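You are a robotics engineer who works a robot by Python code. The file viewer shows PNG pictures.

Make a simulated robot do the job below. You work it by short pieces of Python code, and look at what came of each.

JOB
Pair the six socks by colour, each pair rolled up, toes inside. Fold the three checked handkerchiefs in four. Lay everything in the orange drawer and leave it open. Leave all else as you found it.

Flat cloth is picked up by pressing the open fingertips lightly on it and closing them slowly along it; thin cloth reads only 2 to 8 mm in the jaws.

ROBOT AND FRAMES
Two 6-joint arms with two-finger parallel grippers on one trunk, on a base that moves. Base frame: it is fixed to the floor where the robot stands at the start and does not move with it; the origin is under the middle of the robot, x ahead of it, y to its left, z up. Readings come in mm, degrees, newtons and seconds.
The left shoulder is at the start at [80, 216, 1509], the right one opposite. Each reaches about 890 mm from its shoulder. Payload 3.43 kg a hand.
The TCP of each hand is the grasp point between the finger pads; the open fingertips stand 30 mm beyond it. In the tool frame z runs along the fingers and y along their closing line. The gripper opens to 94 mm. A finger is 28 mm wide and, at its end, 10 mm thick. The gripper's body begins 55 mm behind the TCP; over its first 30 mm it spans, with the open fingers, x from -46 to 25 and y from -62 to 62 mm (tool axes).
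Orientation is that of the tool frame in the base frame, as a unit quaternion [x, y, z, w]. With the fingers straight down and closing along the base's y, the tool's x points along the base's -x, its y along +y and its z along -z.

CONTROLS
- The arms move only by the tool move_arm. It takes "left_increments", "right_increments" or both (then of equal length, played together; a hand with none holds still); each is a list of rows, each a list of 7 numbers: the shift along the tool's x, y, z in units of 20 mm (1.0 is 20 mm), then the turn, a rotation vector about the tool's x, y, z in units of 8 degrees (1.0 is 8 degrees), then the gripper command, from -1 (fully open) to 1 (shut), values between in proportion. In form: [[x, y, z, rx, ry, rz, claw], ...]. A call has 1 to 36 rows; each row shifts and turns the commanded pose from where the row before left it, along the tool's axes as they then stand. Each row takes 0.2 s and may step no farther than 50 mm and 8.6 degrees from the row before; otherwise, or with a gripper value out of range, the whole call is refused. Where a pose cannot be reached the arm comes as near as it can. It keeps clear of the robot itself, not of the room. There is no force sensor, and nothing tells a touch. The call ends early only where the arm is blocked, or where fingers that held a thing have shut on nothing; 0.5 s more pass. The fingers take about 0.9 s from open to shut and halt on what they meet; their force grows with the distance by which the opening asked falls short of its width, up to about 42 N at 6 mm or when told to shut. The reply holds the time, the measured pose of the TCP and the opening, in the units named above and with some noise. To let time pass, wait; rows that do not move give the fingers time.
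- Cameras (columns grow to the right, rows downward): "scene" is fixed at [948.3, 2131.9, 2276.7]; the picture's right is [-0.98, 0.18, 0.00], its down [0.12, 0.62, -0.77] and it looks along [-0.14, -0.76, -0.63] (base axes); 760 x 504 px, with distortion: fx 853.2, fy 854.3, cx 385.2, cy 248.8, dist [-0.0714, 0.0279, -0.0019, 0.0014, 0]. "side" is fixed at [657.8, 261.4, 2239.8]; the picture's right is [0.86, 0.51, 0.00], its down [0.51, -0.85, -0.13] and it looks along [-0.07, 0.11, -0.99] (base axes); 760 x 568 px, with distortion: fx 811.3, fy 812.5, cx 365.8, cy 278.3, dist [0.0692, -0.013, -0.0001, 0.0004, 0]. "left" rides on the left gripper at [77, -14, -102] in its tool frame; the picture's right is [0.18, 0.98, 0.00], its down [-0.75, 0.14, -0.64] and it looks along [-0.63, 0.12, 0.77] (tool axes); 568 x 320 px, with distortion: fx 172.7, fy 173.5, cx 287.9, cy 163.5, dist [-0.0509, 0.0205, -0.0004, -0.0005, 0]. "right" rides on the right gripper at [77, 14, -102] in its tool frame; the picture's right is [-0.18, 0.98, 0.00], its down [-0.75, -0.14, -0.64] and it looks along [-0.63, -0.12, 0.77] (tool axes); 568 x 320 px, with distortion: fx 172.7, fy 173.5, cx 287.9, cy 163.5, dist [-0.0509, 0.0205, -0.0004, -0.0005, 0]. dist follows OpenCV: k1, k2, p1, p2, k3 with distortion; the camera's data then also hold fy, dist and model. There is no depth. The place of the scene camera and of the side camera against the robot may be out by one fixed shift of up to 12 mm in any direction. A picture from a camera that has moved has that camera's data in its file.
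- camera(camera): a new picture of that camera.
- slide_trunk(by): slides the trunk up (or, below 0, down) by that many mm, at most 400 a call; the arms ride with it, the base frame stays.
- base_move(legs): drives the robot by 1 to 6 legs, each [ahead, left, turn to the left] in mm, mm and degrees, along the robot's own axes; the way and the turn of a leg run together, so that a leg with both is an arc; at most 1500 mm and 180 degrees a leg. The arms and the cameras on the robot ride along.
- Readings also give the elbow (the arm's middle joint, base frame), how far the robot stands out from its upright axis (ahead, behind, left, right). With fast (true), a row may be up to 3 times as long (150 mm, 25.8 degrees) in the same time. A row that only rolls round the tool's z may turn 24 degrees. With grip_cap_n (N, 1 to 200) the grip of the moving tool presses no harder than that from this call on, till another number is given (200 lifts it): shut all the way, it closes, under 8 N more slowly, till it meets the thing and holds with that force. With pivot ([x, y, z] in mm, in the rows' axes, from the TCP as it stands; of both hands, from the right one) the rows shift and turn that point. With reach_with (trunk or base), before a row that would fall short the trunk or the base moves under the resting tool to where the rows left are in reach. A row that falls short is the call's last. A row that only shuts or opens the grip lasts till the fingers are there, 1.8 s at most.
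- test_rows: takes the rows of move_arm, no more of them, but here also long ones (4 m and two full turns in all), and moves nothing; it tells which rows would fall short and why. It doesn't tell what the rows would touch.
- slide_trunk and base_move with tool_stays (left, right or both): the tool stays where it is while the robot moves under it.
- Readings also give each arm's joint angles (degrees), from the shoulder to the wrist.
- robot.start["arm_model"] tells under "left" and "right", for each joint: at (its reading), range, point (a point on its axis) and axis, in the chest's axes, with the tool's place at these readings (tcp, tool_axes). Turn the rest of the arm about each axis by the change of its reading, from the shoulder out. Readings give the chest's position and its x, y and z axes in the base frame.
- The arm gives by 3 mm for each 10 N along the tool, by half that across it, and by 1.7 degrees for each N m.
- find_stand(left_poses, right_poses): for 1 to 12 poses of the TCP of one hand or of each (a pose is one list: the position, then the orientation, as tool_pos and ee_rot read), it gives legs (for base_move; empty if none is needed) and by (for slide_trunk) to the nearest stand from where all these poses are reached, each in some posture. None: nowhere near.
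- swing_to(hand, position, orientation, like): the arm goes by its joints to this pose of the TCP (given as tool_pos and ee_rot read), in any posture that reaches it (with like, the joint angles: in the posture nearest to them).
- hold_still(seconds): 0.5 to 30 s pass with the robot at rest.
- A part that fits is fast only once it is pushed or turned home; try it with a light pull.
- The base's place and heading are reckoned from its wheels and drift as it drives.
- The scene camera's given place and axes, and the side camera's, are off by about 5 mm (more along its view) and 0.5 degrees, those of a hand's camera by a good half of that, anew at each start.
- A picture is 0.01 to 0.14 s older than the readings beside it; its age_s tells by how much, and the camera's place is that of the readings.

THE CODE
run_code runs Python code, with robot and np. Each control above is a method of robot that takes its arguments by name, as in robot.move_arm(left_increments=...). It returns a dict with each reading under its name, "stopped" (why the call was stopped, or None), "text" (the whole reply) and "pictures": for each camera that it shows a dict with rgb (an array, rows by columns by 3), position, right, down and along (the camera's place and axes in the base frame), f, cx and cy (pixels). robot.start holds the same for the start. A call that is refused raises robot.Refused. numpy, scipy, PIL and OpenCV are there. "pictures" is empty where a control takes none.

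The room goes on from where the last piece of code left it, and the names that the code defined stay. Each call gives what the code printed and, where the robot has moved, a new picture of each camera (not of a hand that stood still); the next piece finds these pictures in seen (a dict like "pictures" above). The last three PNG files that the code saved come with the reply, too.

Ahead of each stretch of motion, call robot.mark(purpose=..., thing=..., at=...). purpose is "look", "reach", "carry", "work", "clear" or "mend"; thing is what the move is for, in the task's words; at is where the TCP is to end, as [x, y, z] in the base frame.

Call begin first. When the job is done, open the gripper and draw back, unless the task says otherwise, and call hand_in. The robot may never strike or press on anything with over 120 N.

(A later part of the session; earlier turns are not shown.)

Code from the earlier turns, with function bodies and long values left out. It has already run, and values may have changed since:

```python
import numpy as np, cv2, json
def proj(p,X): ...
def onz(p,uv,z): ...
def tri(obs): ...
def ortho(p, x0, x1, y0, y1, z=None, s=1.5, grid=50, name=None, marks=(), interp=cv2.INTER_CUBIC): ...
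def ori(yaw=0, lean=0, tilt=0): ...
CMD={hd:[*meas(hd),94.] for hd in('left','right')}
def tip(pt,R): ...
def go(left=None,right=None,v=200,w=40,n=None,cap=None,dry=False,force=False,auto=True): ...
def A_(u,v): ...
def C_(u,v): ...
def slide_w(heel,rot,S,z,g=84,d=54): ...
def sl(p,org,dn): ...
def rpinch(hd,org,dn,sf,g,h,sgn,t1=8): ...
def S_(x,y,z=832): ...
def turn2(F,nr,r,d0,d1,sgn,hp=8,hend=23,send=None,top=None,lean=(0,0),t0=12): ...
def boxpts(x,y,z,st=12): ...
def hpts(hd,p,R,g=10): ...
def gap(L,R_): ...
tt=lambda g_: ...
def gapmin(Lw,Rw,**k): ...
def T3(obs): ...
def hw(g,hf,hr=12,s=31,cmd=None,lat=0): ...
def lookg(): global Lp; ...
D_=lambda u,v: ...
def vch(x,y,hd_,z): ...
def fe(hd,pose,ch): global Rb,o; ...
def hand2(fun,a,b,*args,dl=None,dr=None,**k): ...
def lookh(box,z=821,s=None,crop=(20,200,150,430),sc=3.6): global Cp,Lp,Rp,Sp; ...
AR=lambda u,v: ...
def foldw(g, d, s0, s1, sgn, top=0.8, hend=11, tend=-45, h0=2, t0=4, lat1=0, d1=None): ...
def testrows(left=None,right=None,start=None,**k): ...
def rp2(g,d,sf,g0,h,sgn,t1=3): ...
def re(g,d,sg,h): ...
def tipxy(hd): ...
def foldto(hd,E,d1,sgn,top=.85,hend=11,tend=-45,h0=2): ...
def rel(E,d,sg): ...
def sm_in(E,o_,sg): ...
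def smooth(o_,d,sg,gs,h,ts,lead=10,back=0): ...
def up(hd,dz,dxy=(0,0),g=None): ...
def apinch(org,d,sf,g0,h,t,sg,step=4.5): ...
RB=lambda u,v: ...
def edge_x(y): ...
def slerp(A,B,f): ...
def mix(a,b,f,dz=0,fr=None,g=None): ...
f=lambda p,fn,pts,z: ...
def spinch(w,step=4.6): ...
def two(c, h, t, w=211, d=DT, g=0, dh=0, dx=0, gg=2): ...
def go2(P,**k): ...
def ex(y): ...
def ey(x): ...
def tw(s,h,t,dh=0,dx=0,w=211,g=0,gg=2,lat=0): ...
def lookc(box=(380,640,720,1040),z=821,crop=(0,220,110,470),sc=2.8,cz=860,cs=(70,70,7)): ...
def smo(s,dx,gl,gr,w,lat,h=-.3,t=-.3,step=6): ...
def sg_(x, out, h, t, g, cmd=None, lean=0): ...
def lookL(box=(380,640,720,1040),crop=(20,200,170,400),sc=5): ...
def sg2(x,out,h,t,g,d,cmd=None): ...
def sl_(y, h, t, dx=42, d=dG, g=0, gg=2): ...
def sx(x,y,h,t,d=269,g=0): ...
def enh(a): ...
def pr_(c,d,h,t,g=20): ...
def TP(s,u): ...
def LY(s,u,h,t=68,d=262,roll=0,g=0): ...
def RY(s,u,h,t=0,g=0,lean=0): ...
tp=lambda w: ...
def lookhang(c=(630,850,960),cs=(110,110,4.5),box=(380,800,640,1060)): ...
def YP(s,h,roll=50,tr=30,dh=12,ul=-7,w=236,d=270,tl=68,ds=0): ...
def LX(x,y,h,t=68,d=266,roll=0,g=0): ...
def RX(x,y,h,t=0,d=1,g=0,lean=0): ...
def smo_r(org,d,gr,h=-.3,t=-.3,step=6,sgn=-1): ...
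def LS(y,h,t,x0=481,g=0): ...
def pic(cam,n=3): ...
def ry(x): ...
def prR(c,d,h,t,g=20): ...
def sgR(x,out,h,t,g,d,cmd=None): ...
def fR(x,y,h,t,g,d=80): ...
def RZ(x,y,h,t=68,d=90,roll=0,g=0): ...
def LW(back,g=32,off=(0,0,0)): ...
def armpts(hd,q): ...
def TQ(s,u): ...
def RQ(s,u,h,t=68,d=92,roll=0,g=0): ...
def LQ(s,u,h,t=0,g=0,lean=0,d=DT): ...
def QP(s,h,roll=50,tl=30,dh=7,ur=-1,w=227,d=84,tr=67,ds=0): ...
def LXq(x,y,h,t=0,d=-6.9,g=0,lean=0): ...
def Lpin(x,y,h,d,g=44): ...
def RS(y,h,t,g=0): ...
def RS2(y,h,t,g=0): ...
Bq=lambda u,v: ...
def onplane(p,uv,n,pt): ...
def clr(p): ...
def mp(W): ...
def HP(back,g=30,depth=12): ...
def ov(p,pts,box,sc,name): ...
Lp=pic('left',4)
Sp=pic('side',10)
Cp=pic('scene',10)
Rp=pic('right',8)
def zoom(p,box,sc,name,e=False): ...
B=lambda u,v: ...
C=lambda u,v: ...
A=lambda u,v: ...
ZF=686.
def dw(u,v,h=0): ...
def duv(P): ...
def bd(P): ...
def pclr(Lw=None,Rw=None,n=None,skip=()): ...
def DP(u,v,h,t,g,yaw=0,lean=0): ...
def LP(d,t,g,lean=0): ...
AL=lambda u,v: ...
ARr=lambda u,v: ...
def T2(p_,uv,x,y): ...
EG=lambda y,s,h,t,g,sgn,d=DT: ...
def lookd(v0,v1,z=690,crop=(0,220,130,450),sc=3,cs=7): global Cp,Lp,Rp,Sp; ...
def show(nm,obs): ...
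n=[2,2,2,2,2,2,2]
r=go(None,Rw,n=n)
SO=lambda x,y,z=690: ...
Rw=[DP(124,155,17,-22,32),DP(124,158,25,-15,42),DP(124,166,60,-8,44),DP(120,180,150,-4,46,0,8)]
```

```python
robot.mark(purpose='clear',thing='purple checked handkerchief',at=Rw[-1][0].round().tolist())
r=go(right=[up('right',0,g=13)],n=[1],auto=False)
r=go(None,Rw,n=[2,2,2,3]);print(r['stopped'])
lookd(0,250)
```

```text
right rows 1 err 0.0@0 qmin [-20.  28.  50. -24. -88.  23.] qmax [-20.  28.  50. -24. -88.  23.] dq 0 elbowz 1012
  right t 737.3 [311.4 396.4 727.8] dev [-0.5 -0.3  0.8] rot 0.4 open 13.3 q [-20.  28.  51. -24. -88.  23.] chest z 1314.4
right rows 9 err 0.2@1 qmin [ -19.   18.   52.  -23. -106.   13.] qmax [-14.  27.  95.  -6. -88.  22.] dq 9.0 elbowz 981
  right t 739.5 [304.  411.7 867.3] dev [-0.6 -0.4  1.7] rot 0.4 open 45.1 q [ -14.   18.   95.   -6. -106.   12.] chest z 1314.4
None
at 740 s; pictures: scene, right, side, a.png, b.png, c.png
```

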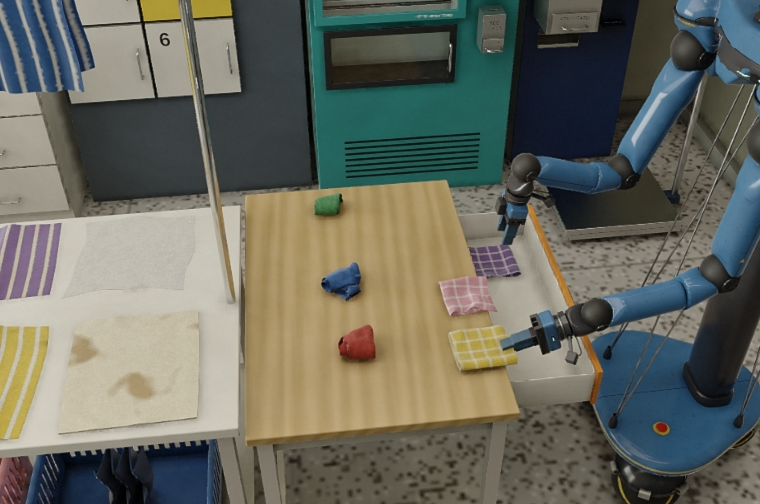

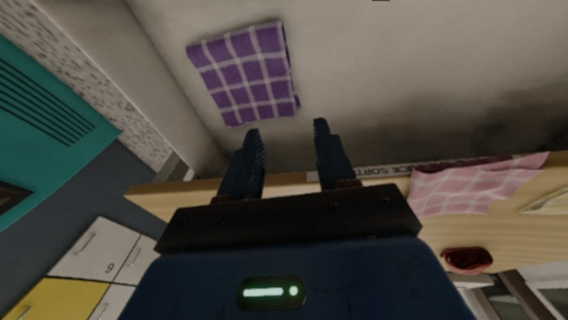

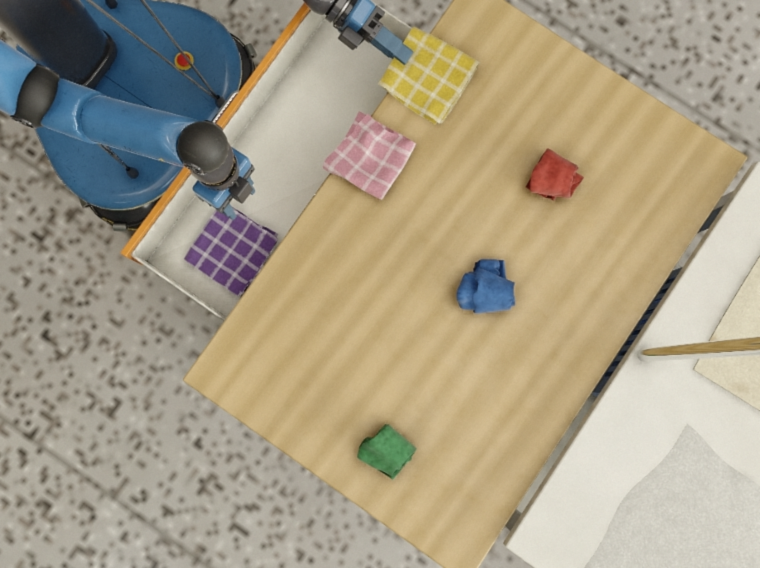

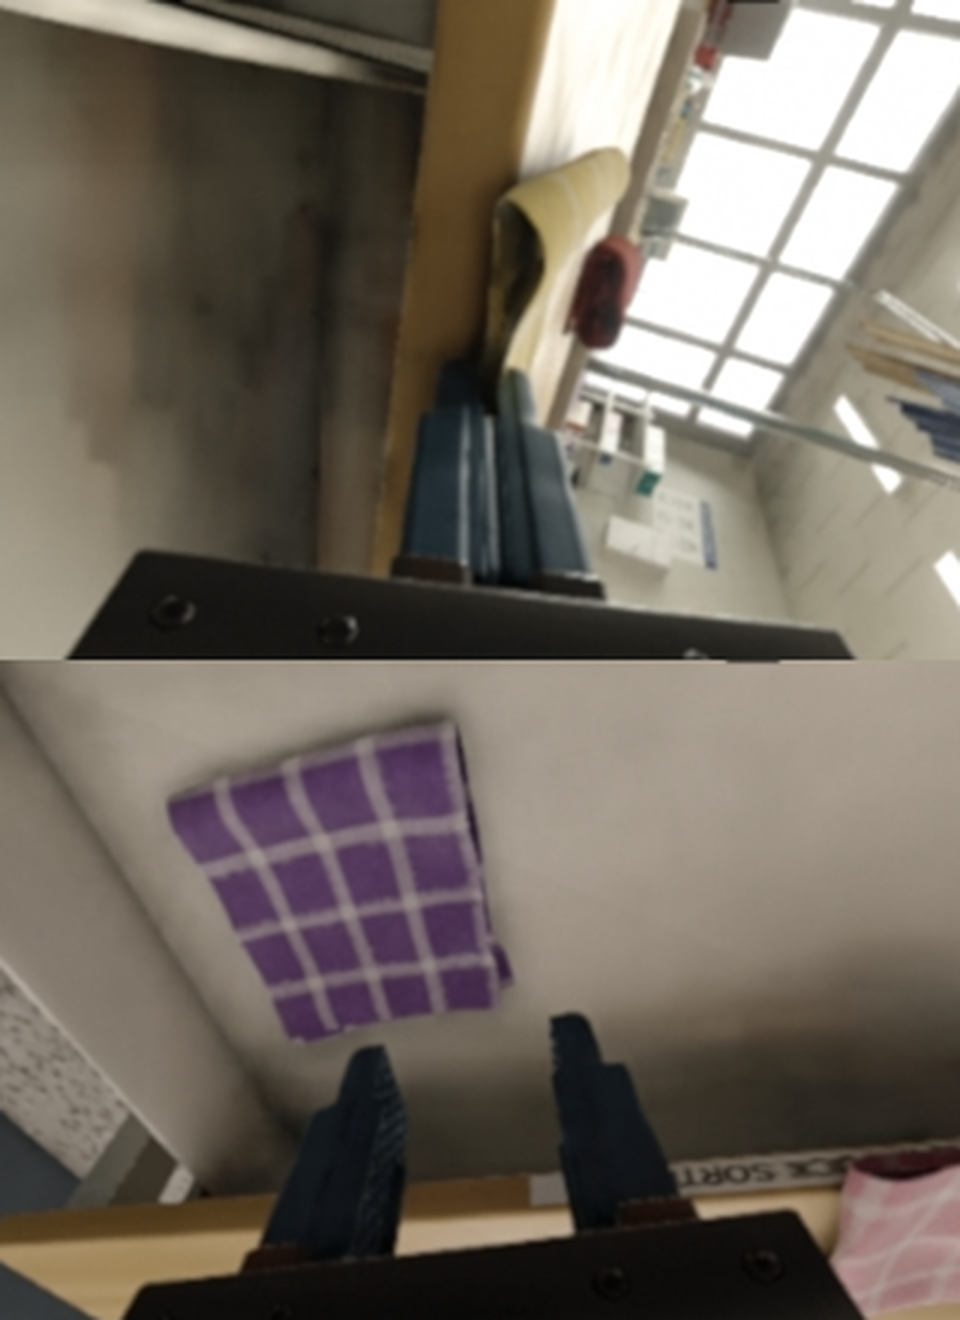

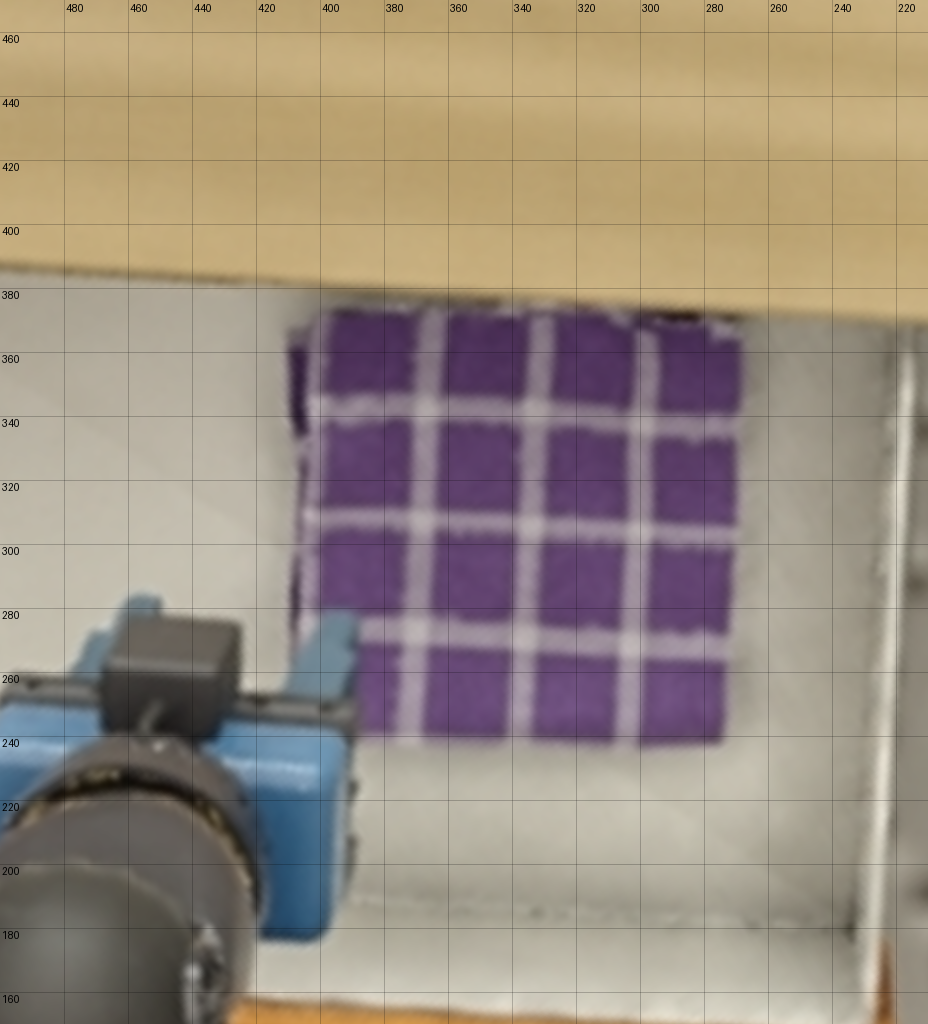

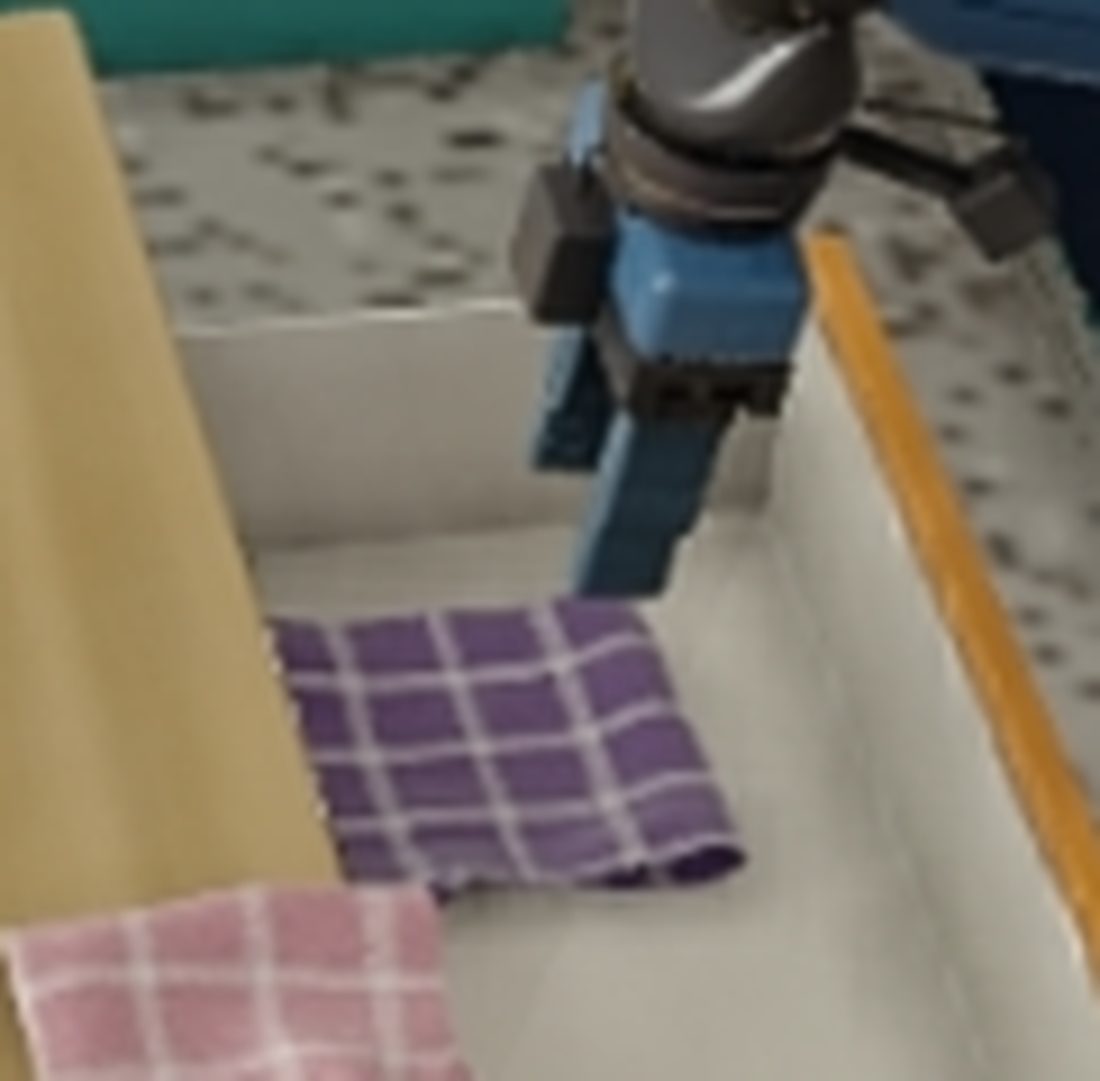

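```python
L=[EG(794,-23,26,64,0,1,-1),EG(784,-55,68,45,0,1,-1),DP(132,541,212,28,0,-78),DP(126,550,195,22,0,-38),DP(125,575,158,22,0,0)]
Rr=ori(-12,25,0);WR=(tip([430,215,915],Rr),Rr,80);r0=tuple(CMD['right'])
Rw=[mix(r0,WR,.12,18),mix(r0,WR,.42,25),mix(r0,WR,.75,15),WR,WR]
n=[2,3,3,5,5]
pclr(L,Rw,n);testrows(L,Rw,n=n);go(L,Rw,n=n,dry=True);print(gapmin(L,Rw,n=n))
```

```text
left {'front': (54, 0), 'rwall': (478, 14), 'lwall': (49, 0), 'top': (16, 0), 'apron': (40, 0), 'floor': (119, 0), 'handle': (187, 0)}
right {'front': (123, 0), 'rwall': (124, 5), 'lwall': (419, 0), 'top': (78, 3), 'apron': (106, 3), 'floor': (156, 0), 'handle': (181, 0)}
19 every row is in reach
left rows 19 err 0.2@0 qmin [  -5.   -2.   88.  -23. -109. -105.] qmax [  8.  22. 115.  14. -24.  -5.] dq 13.0 elbowz 951
right rows 19 err 0.3@8 qmin [ -13.   18.   87.   -6. -107.    0.] qmax [  9.  30.  98.  -0. -92.  12.] dq 3.0 elbowz 982
[278. 291. 304. 320. 336. 350. 364. 375. 381. 381. 381. 380. 377. 374. 370. 367. 366. 365. 365.]
at 740 s; pictures: scene, side
```

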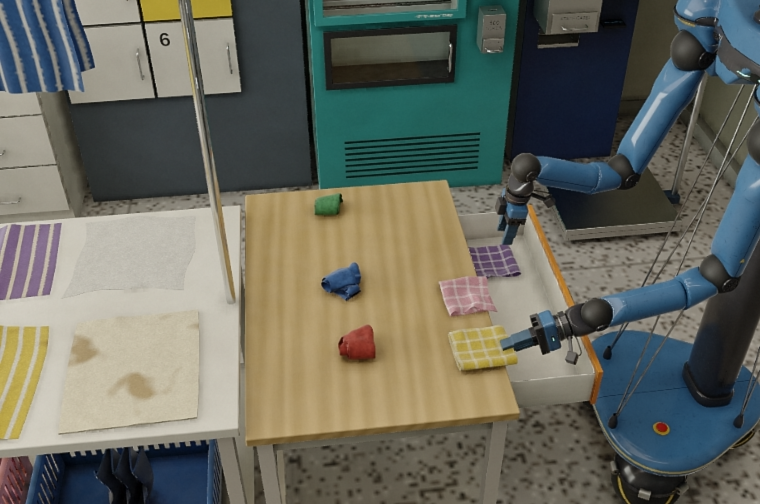

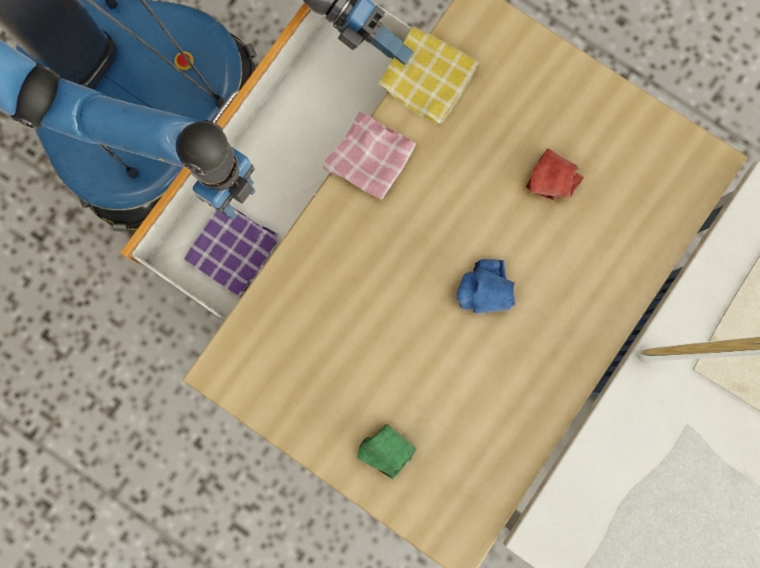

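```python
robot.mark(purpose='carry',thing='yellow checked handkerchief',at=DP(124,505,14,26,0)[0].round().tolist())
r=go(L,Rw,n=n);print(r['stopped'])
lookd(380,650)
```

```text
left rows 19 err 0.2@0 qmin [  -5.   -2.   88.  -23. -109. -105.] qmax [  8.  22. 115.  14. -24.  -5.] dq 13.0 elbowz 951
right rows 19 err 0.3@8 qmin [ -13.   18.   87.   -6. -107.    0.] qmax [  9.  30.  98.  -0. -92.  12.] dq 3.0 elbowz 982
  left t 743.8 [336.  793.2 873.1] dev [0.3 0.6 1.3] rot 0.5 open 2.7 q [  -3.   22.   88.  -23. -109.   -4.] chest z 1314.4
  right t 743.8 [417.6 216.8 943. ] dev [ 0.  -0.8  0.8] rot 0.4 open 80.1 q [  9.  30.  88.  -0. -92.   0.] chest z 1314.4
None
at 745 s; pictures: scene, right, left, side, a.png, b.png, c.png
```

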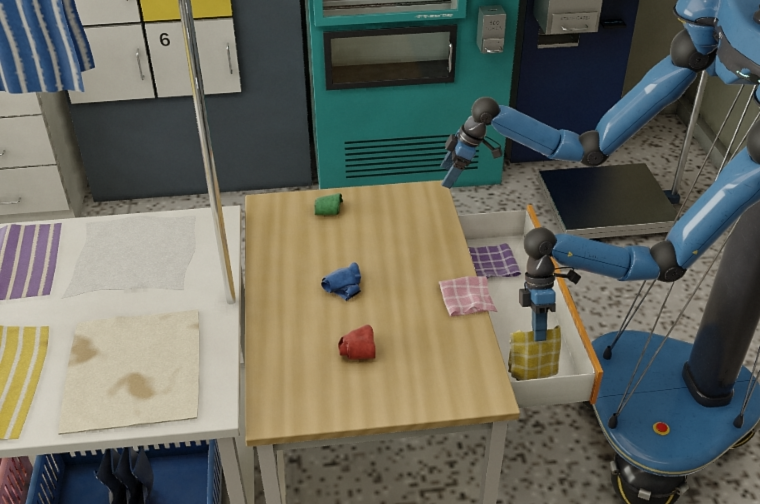

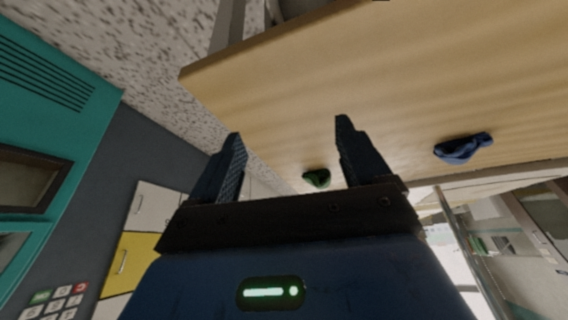

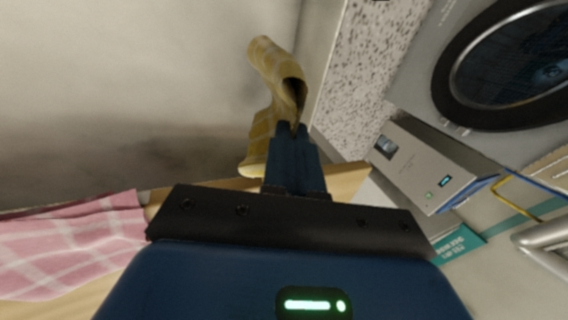

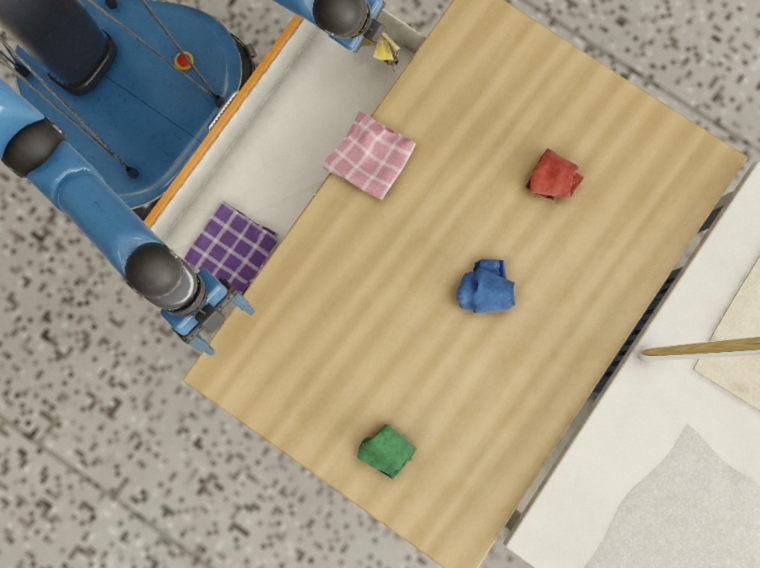

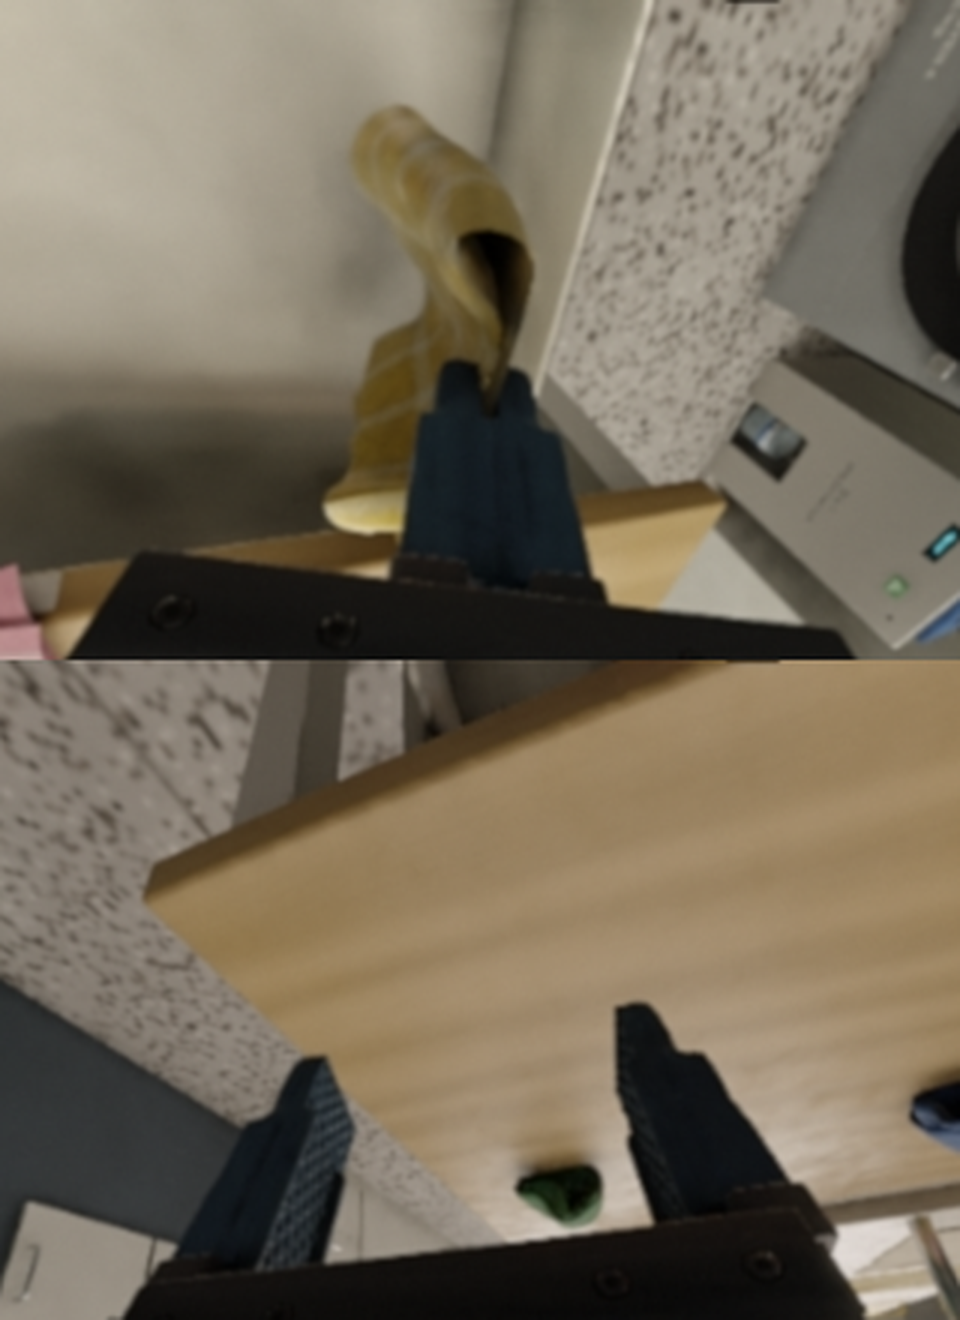

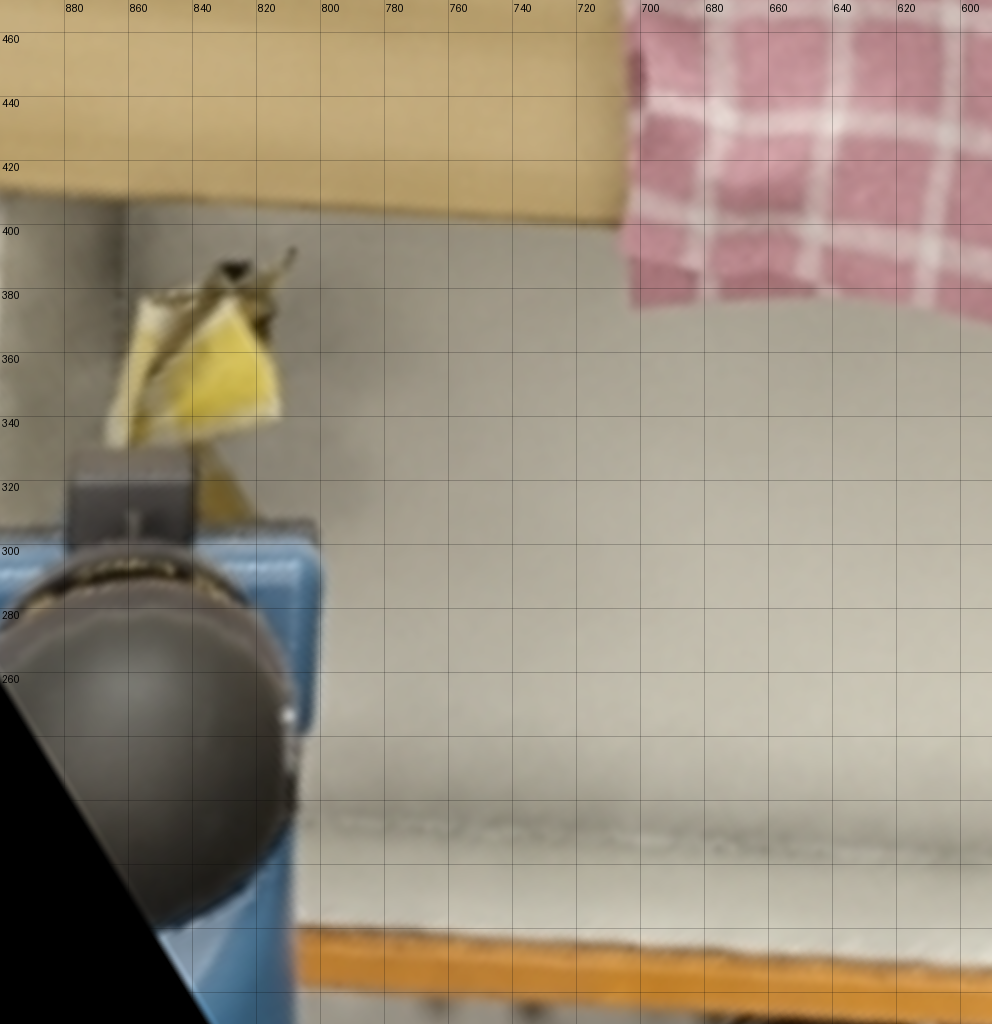

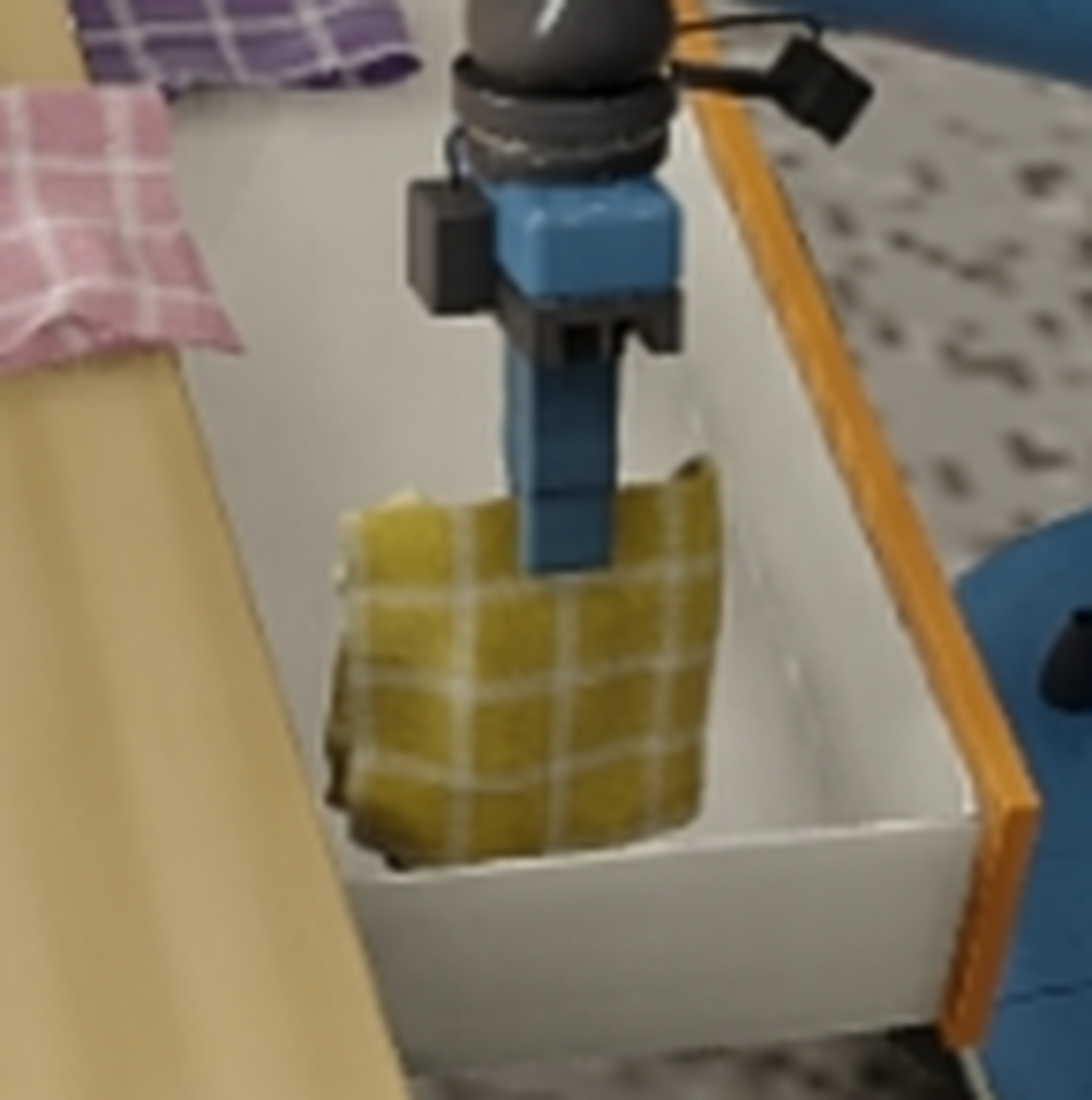

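```python
show('near bottom',[(Lp,A_(385,110)),(Cp,C_(692,822))])
show('far low corner',[(Lp,A_(374,342)),SO(393,808)])
show('top far corner',[(Lp,A_(325,510)),SO(340,813)])
show('top near',[(Lp,A_(490,230)),(Cp,C_(708,458))])
for h in(35,45):print(duv(onz(Cp,C_(555,850),ZF+h)).round(),duv(onz(Cp,C_(400,868),ZF+h)).round(),duv(onz(Cp,C_(330,805),ZF+h)).round())
# left wall from hand cam
for k in[(652,3),(540,395)]:print('wall top',duv(onz(Lp,A_(*k),777)).round())
for k in[(518,3),(490,160)]:print('wall foot',duv(onz(Lp,A_(*k),ZF)).round())
```

```text
near bottom [ 67. 579.  30.] [3.3 3.3]
far low corner [181. 585.   3.] [2.3 2.3]
top far corner [162. 533. 155.] [1. 1.]
top near [ 73. 560. 178.] [0.5 0.5]
[[113. 589.  35.]] [[165. 590.  35.]] [[181. 561.  35.]]
[[117. 598.  45.]] [[168. 599.  45.]] [[184. 569.  45.]]
wall top [[ 25. 643.  91.]]
wall top [[165. 645.  91.]]
wall foot [[ 26. 640.   0.]]
wall foot [[ 85. 640.   0.]]
at 745 s; pictures: none, as the robot has not moved
```

```python
L=[DP(124,606,130,22,0),DP(124,591,116,24,0),DP(124,568,101,28,0),DP(124,545,80,32,0),DP(124,527,55,34,0),DP(124,516,32,30,0),DP(124,509,14,26,0)]
n=[2,2,2,2,2,2,2]
pclr(L,None,n)
r=go(L,None,n=n);print(r['stopped'])
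lookd(380,650)
```

```text
left {'front': (24, 13), 'rwall': (372, 10), 'lwall': (41, 2), 'top': (49, 8), 'apron': (66, 11), 'floor': (9, 13), 'handle': (93, 13)}
left rows 14 err 0.3@11 qmin [ -14.   20.   56.  -33. -107.   -6.] qmax [  0.  24.  86. -23. -87.  16.] dq 4.0 elbowz 987
  left t 748.2 [331.7 725.4 727.4] dev [0.9 0.5 0.4] rot 0.5 open 2.7 q [-13.  24.  57. -25. -87.  15.] chest z 1314.4
None
at 748 s; pictures: scene, left, side, a.png, b.png, c.png
```

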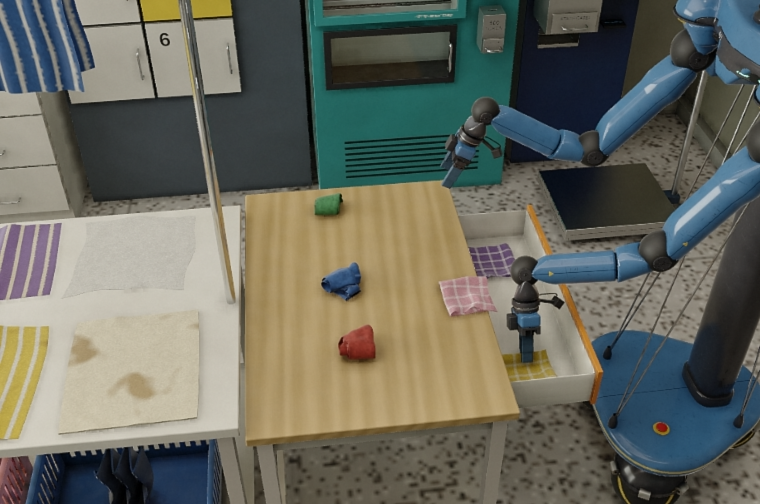

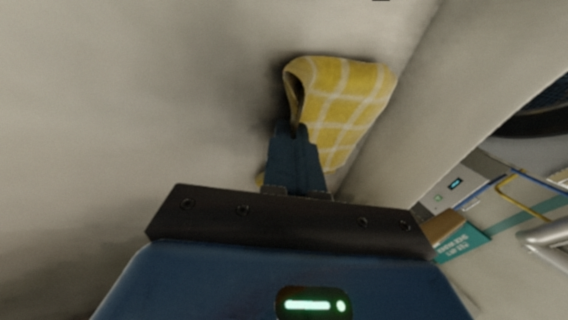

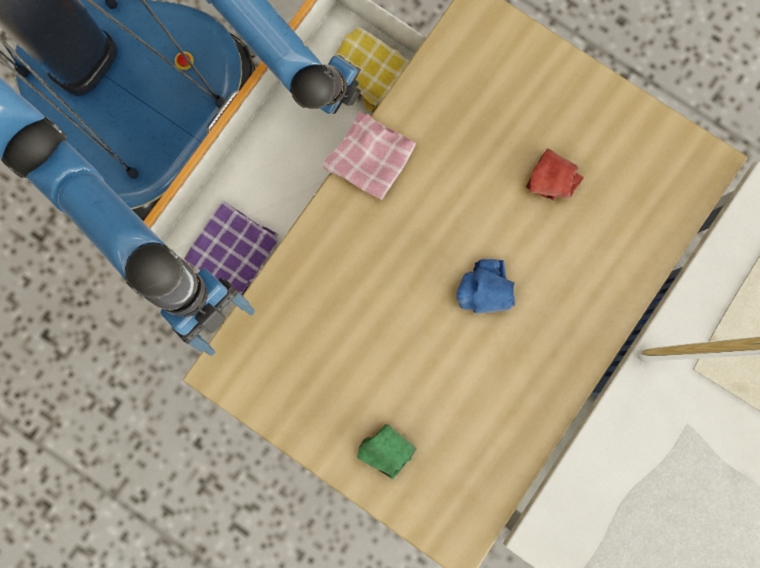

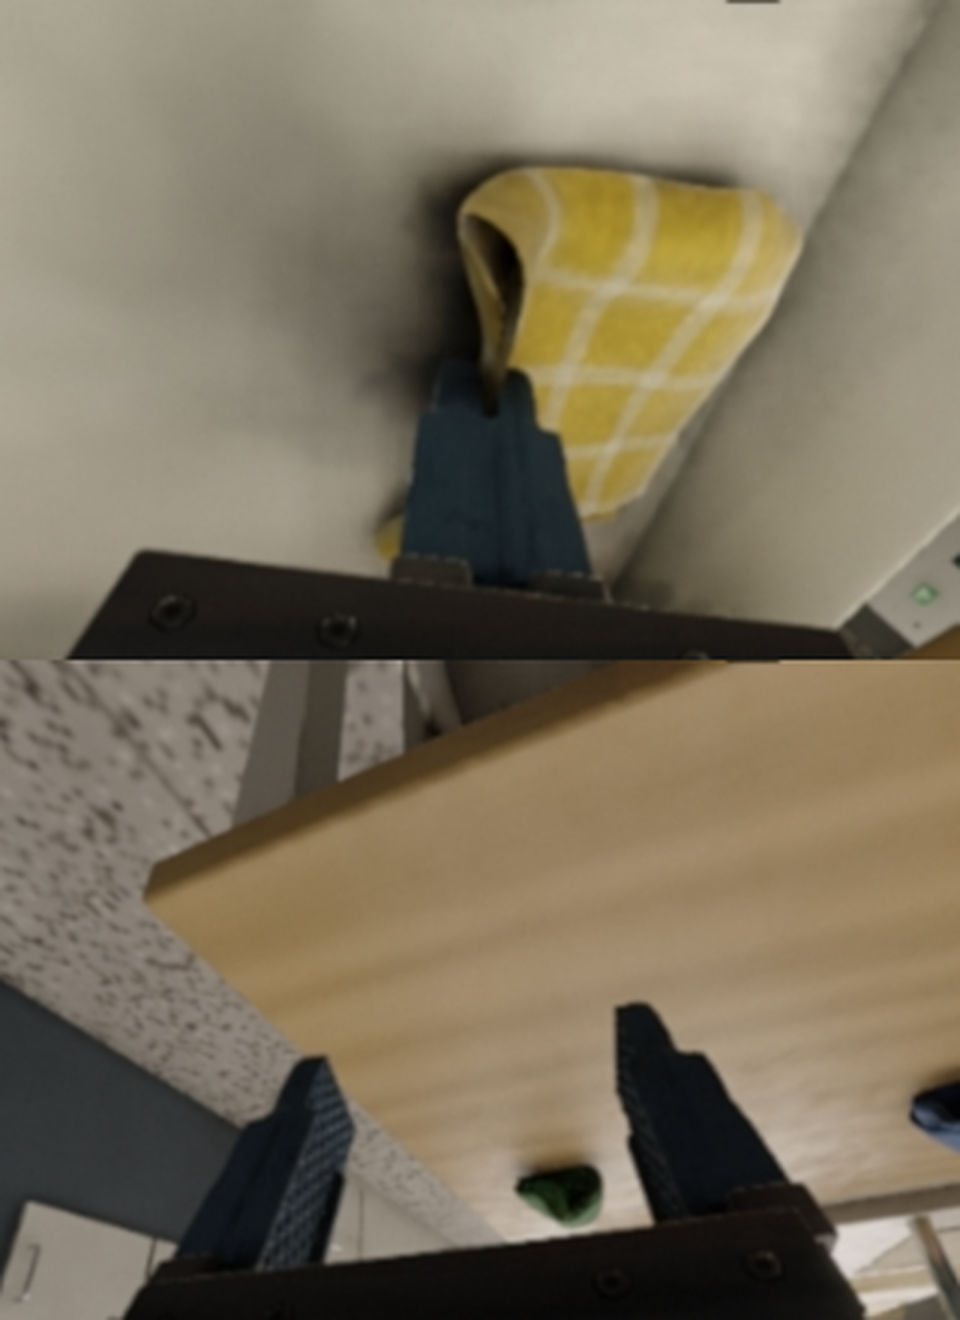

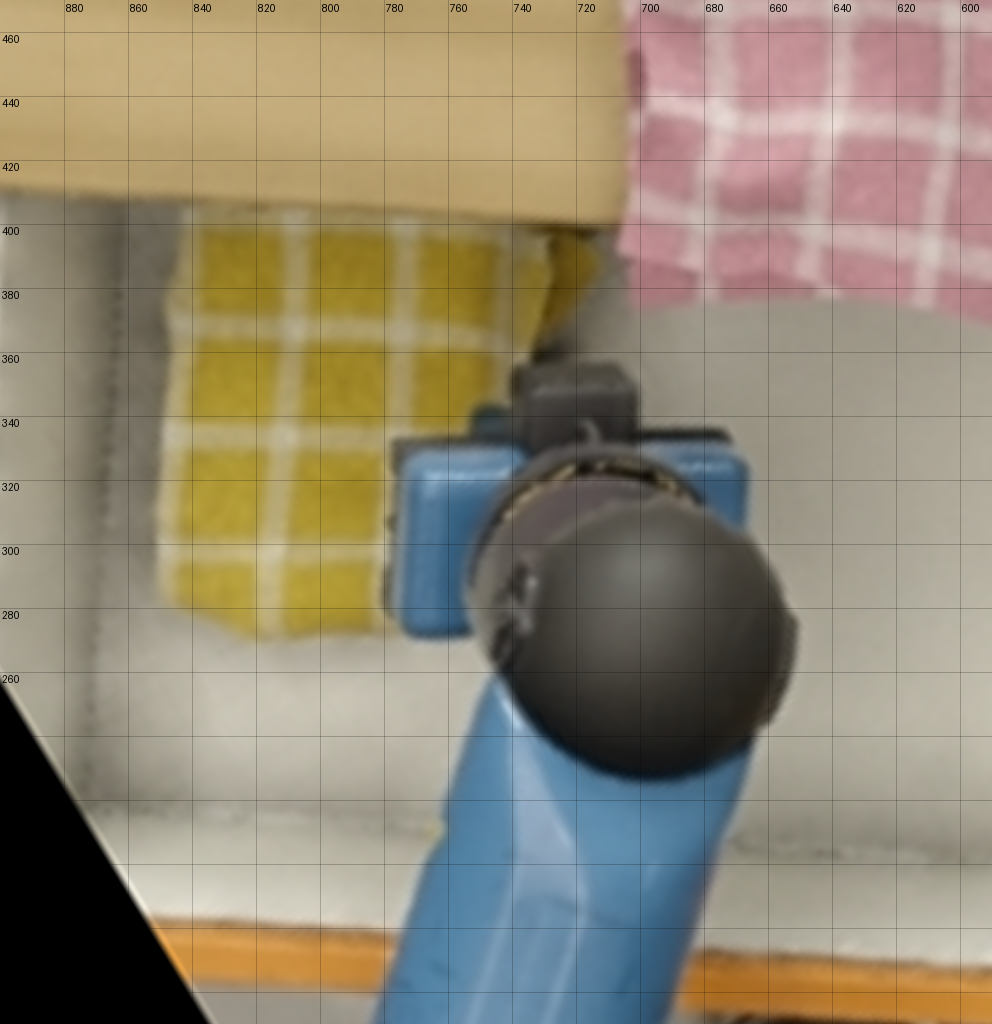

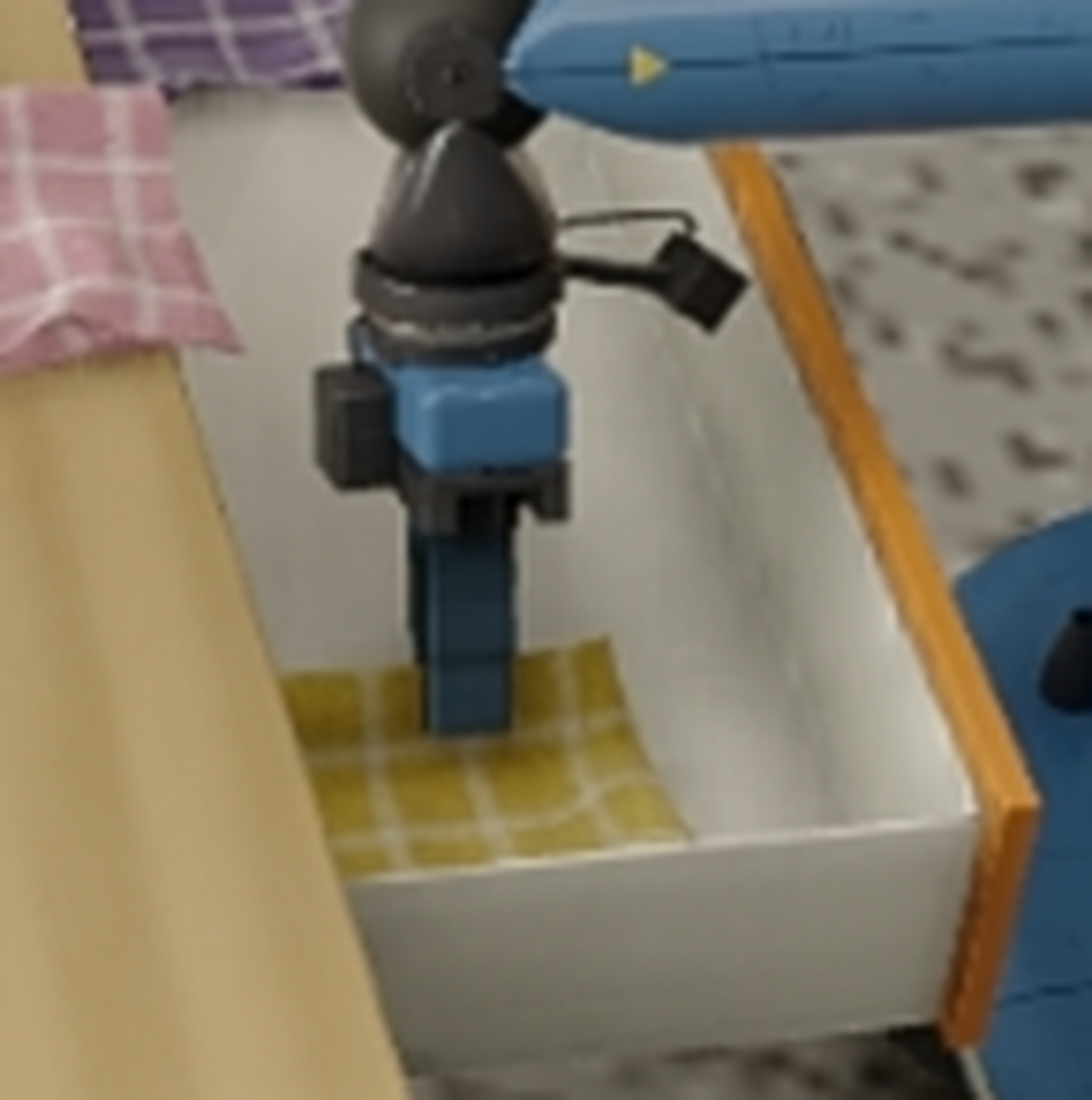

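```python
Lp=pic('left',12);Sp=pic('side',12)
zoom(Lp,(35,195,265,425),7,'a.png',1);ortho(Sp,250,420,760,890,z=695,s=6,grid=10,name='b.png')
```

```text
at 748 s; pictures: a.png, b.png
```

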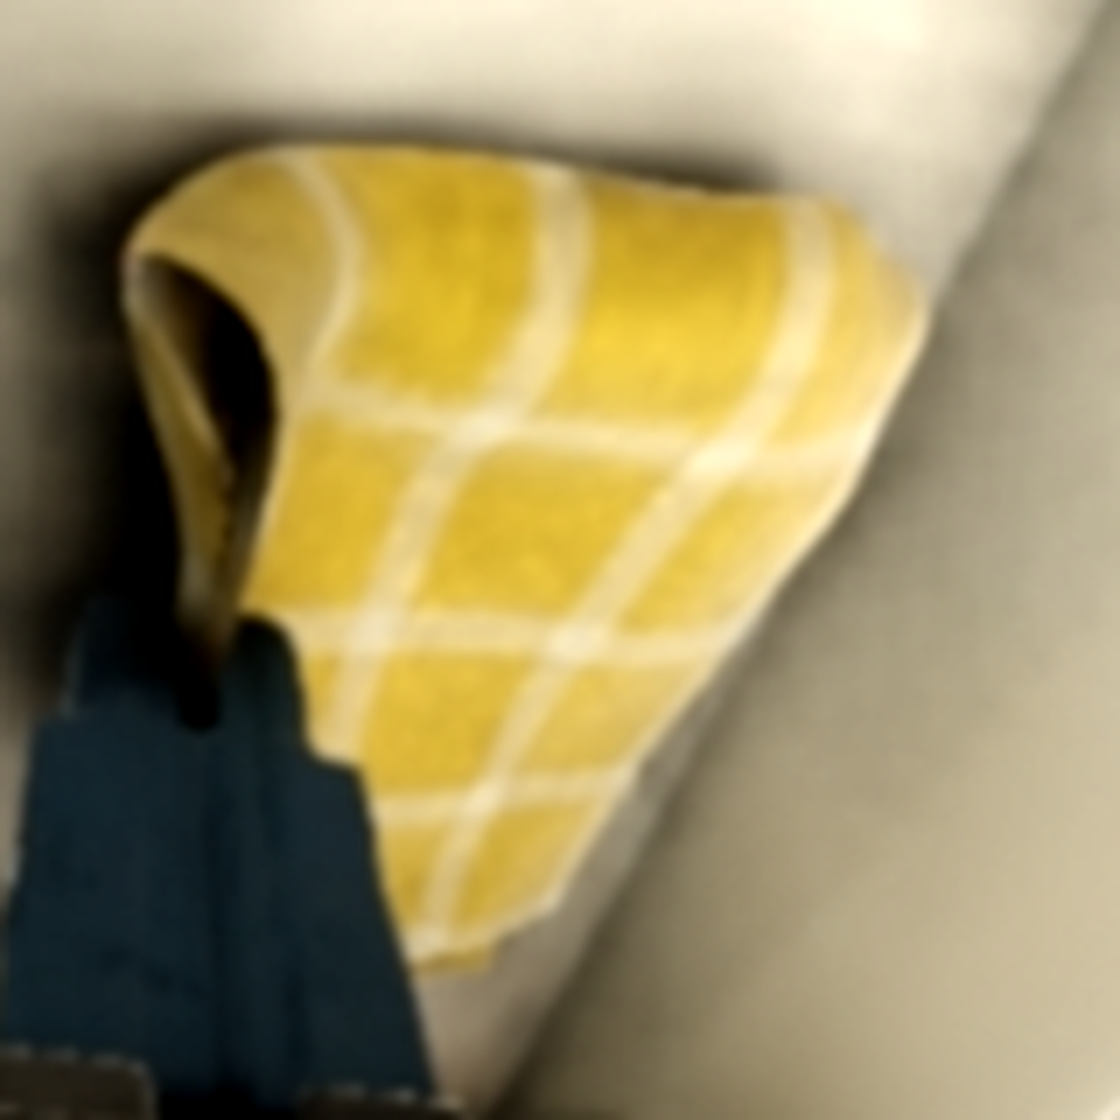

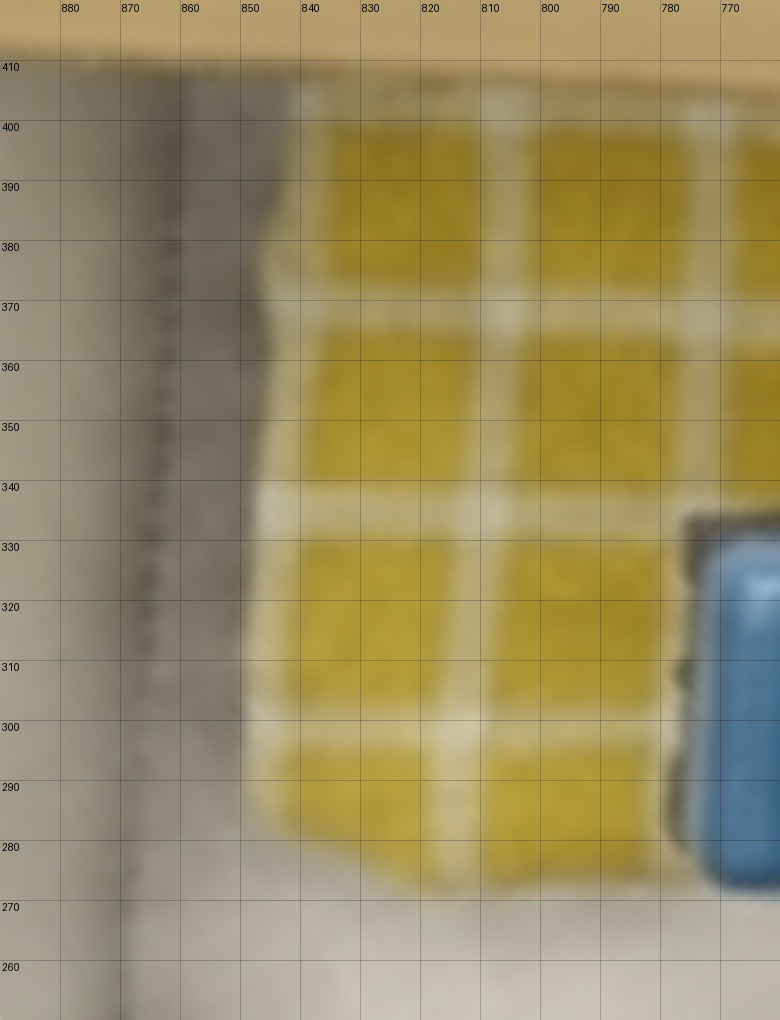

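```python
L=[DP(124,507,17,22,32),DP(124,502,26,16,44),DP(124,492,62,10,46),DP(118,462,135,14,46,-18),DP(125,415,168,36,46,-58),EG(600,-60,22,62,46,1)]
n=[2,2,2,3,5,5]
pclr(L,None,n);testrows(L,None,n=n);print(gapmin(L,[up('right',0)]*6,n=n))
robot.mark(purpose='clear',thing='yellow checked handkerchief',at=L[2][0].round().tolist())
r=go(left=[up('left',0,g=13)],n=[1],auto=False)
r=go(L[:3],None,n=n[:3]);print(r['stopped'])
robot.mark(purpose='reach',thing='pink checked handkerchief',at=EG(597,-4,3,72,46,1)[0].round().tolist())
r=go(L[3:],None,n=n[3:]);print(r['stopped'])
lookd(280,650)
```

```text
left {'front': (24, 0), 'rwall': (328, 18), 'lwall': (98, 3), 'top': (49, 4), 'apron': (66, 4), 'floor': (7, 1), 'handle': (97, 0)}
21 every row is in reach
[302. 308. 317. 325. 331. 336. 321. 307. 296. 283. 274. 269. 264. 261. 261. 267. 272. 278. 280. 283. 286.]
left rows 1 err 0.0@0 qmin [-13.  24.  56. -25. -87.  15.] qmax [-13.  24.  56. -25. -87.  15.] dq 0 elbowz 999
  left t 748.8 [332.  725.4 728.5] dev [1.2 0.5 1.5] rot 0.6 open 12.8 q [-13.  24.  57. -25. -87.  15.] chest z 1314.4
left rows 6 err 0.2@1 qmin [-12.  21.  58. -24. -96.   6.] qmax [ -8.  24.  74. -10. -87.  14.] dq 5.0 elbowz 989
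  left t 750.6 [331.4 715.6 778.2] dev [ 1.1 -0.2  0.7] rot 0.3 open 46.6 q [ -8.  21.  74. -10. -96.   6.] chest z 1314.4
None
left rows 15 err 0.0@14 qmin [ -27.   -4.   79.  -33. -107.  -53.] qmax [ -9.  20. 104. -11. -42.   1.] dq 9.0 elbowz 951
  left t 754.1 [332.3 605.7 857.9] dev [0.6 0.7 1.8] rot 0.3 open 46.6 q [-24.  -4. 101. -32. -42. -53.] chest z 1314.4
None
at 754 s; pictures: scene, left, side, a.png, b.png, c.png
```

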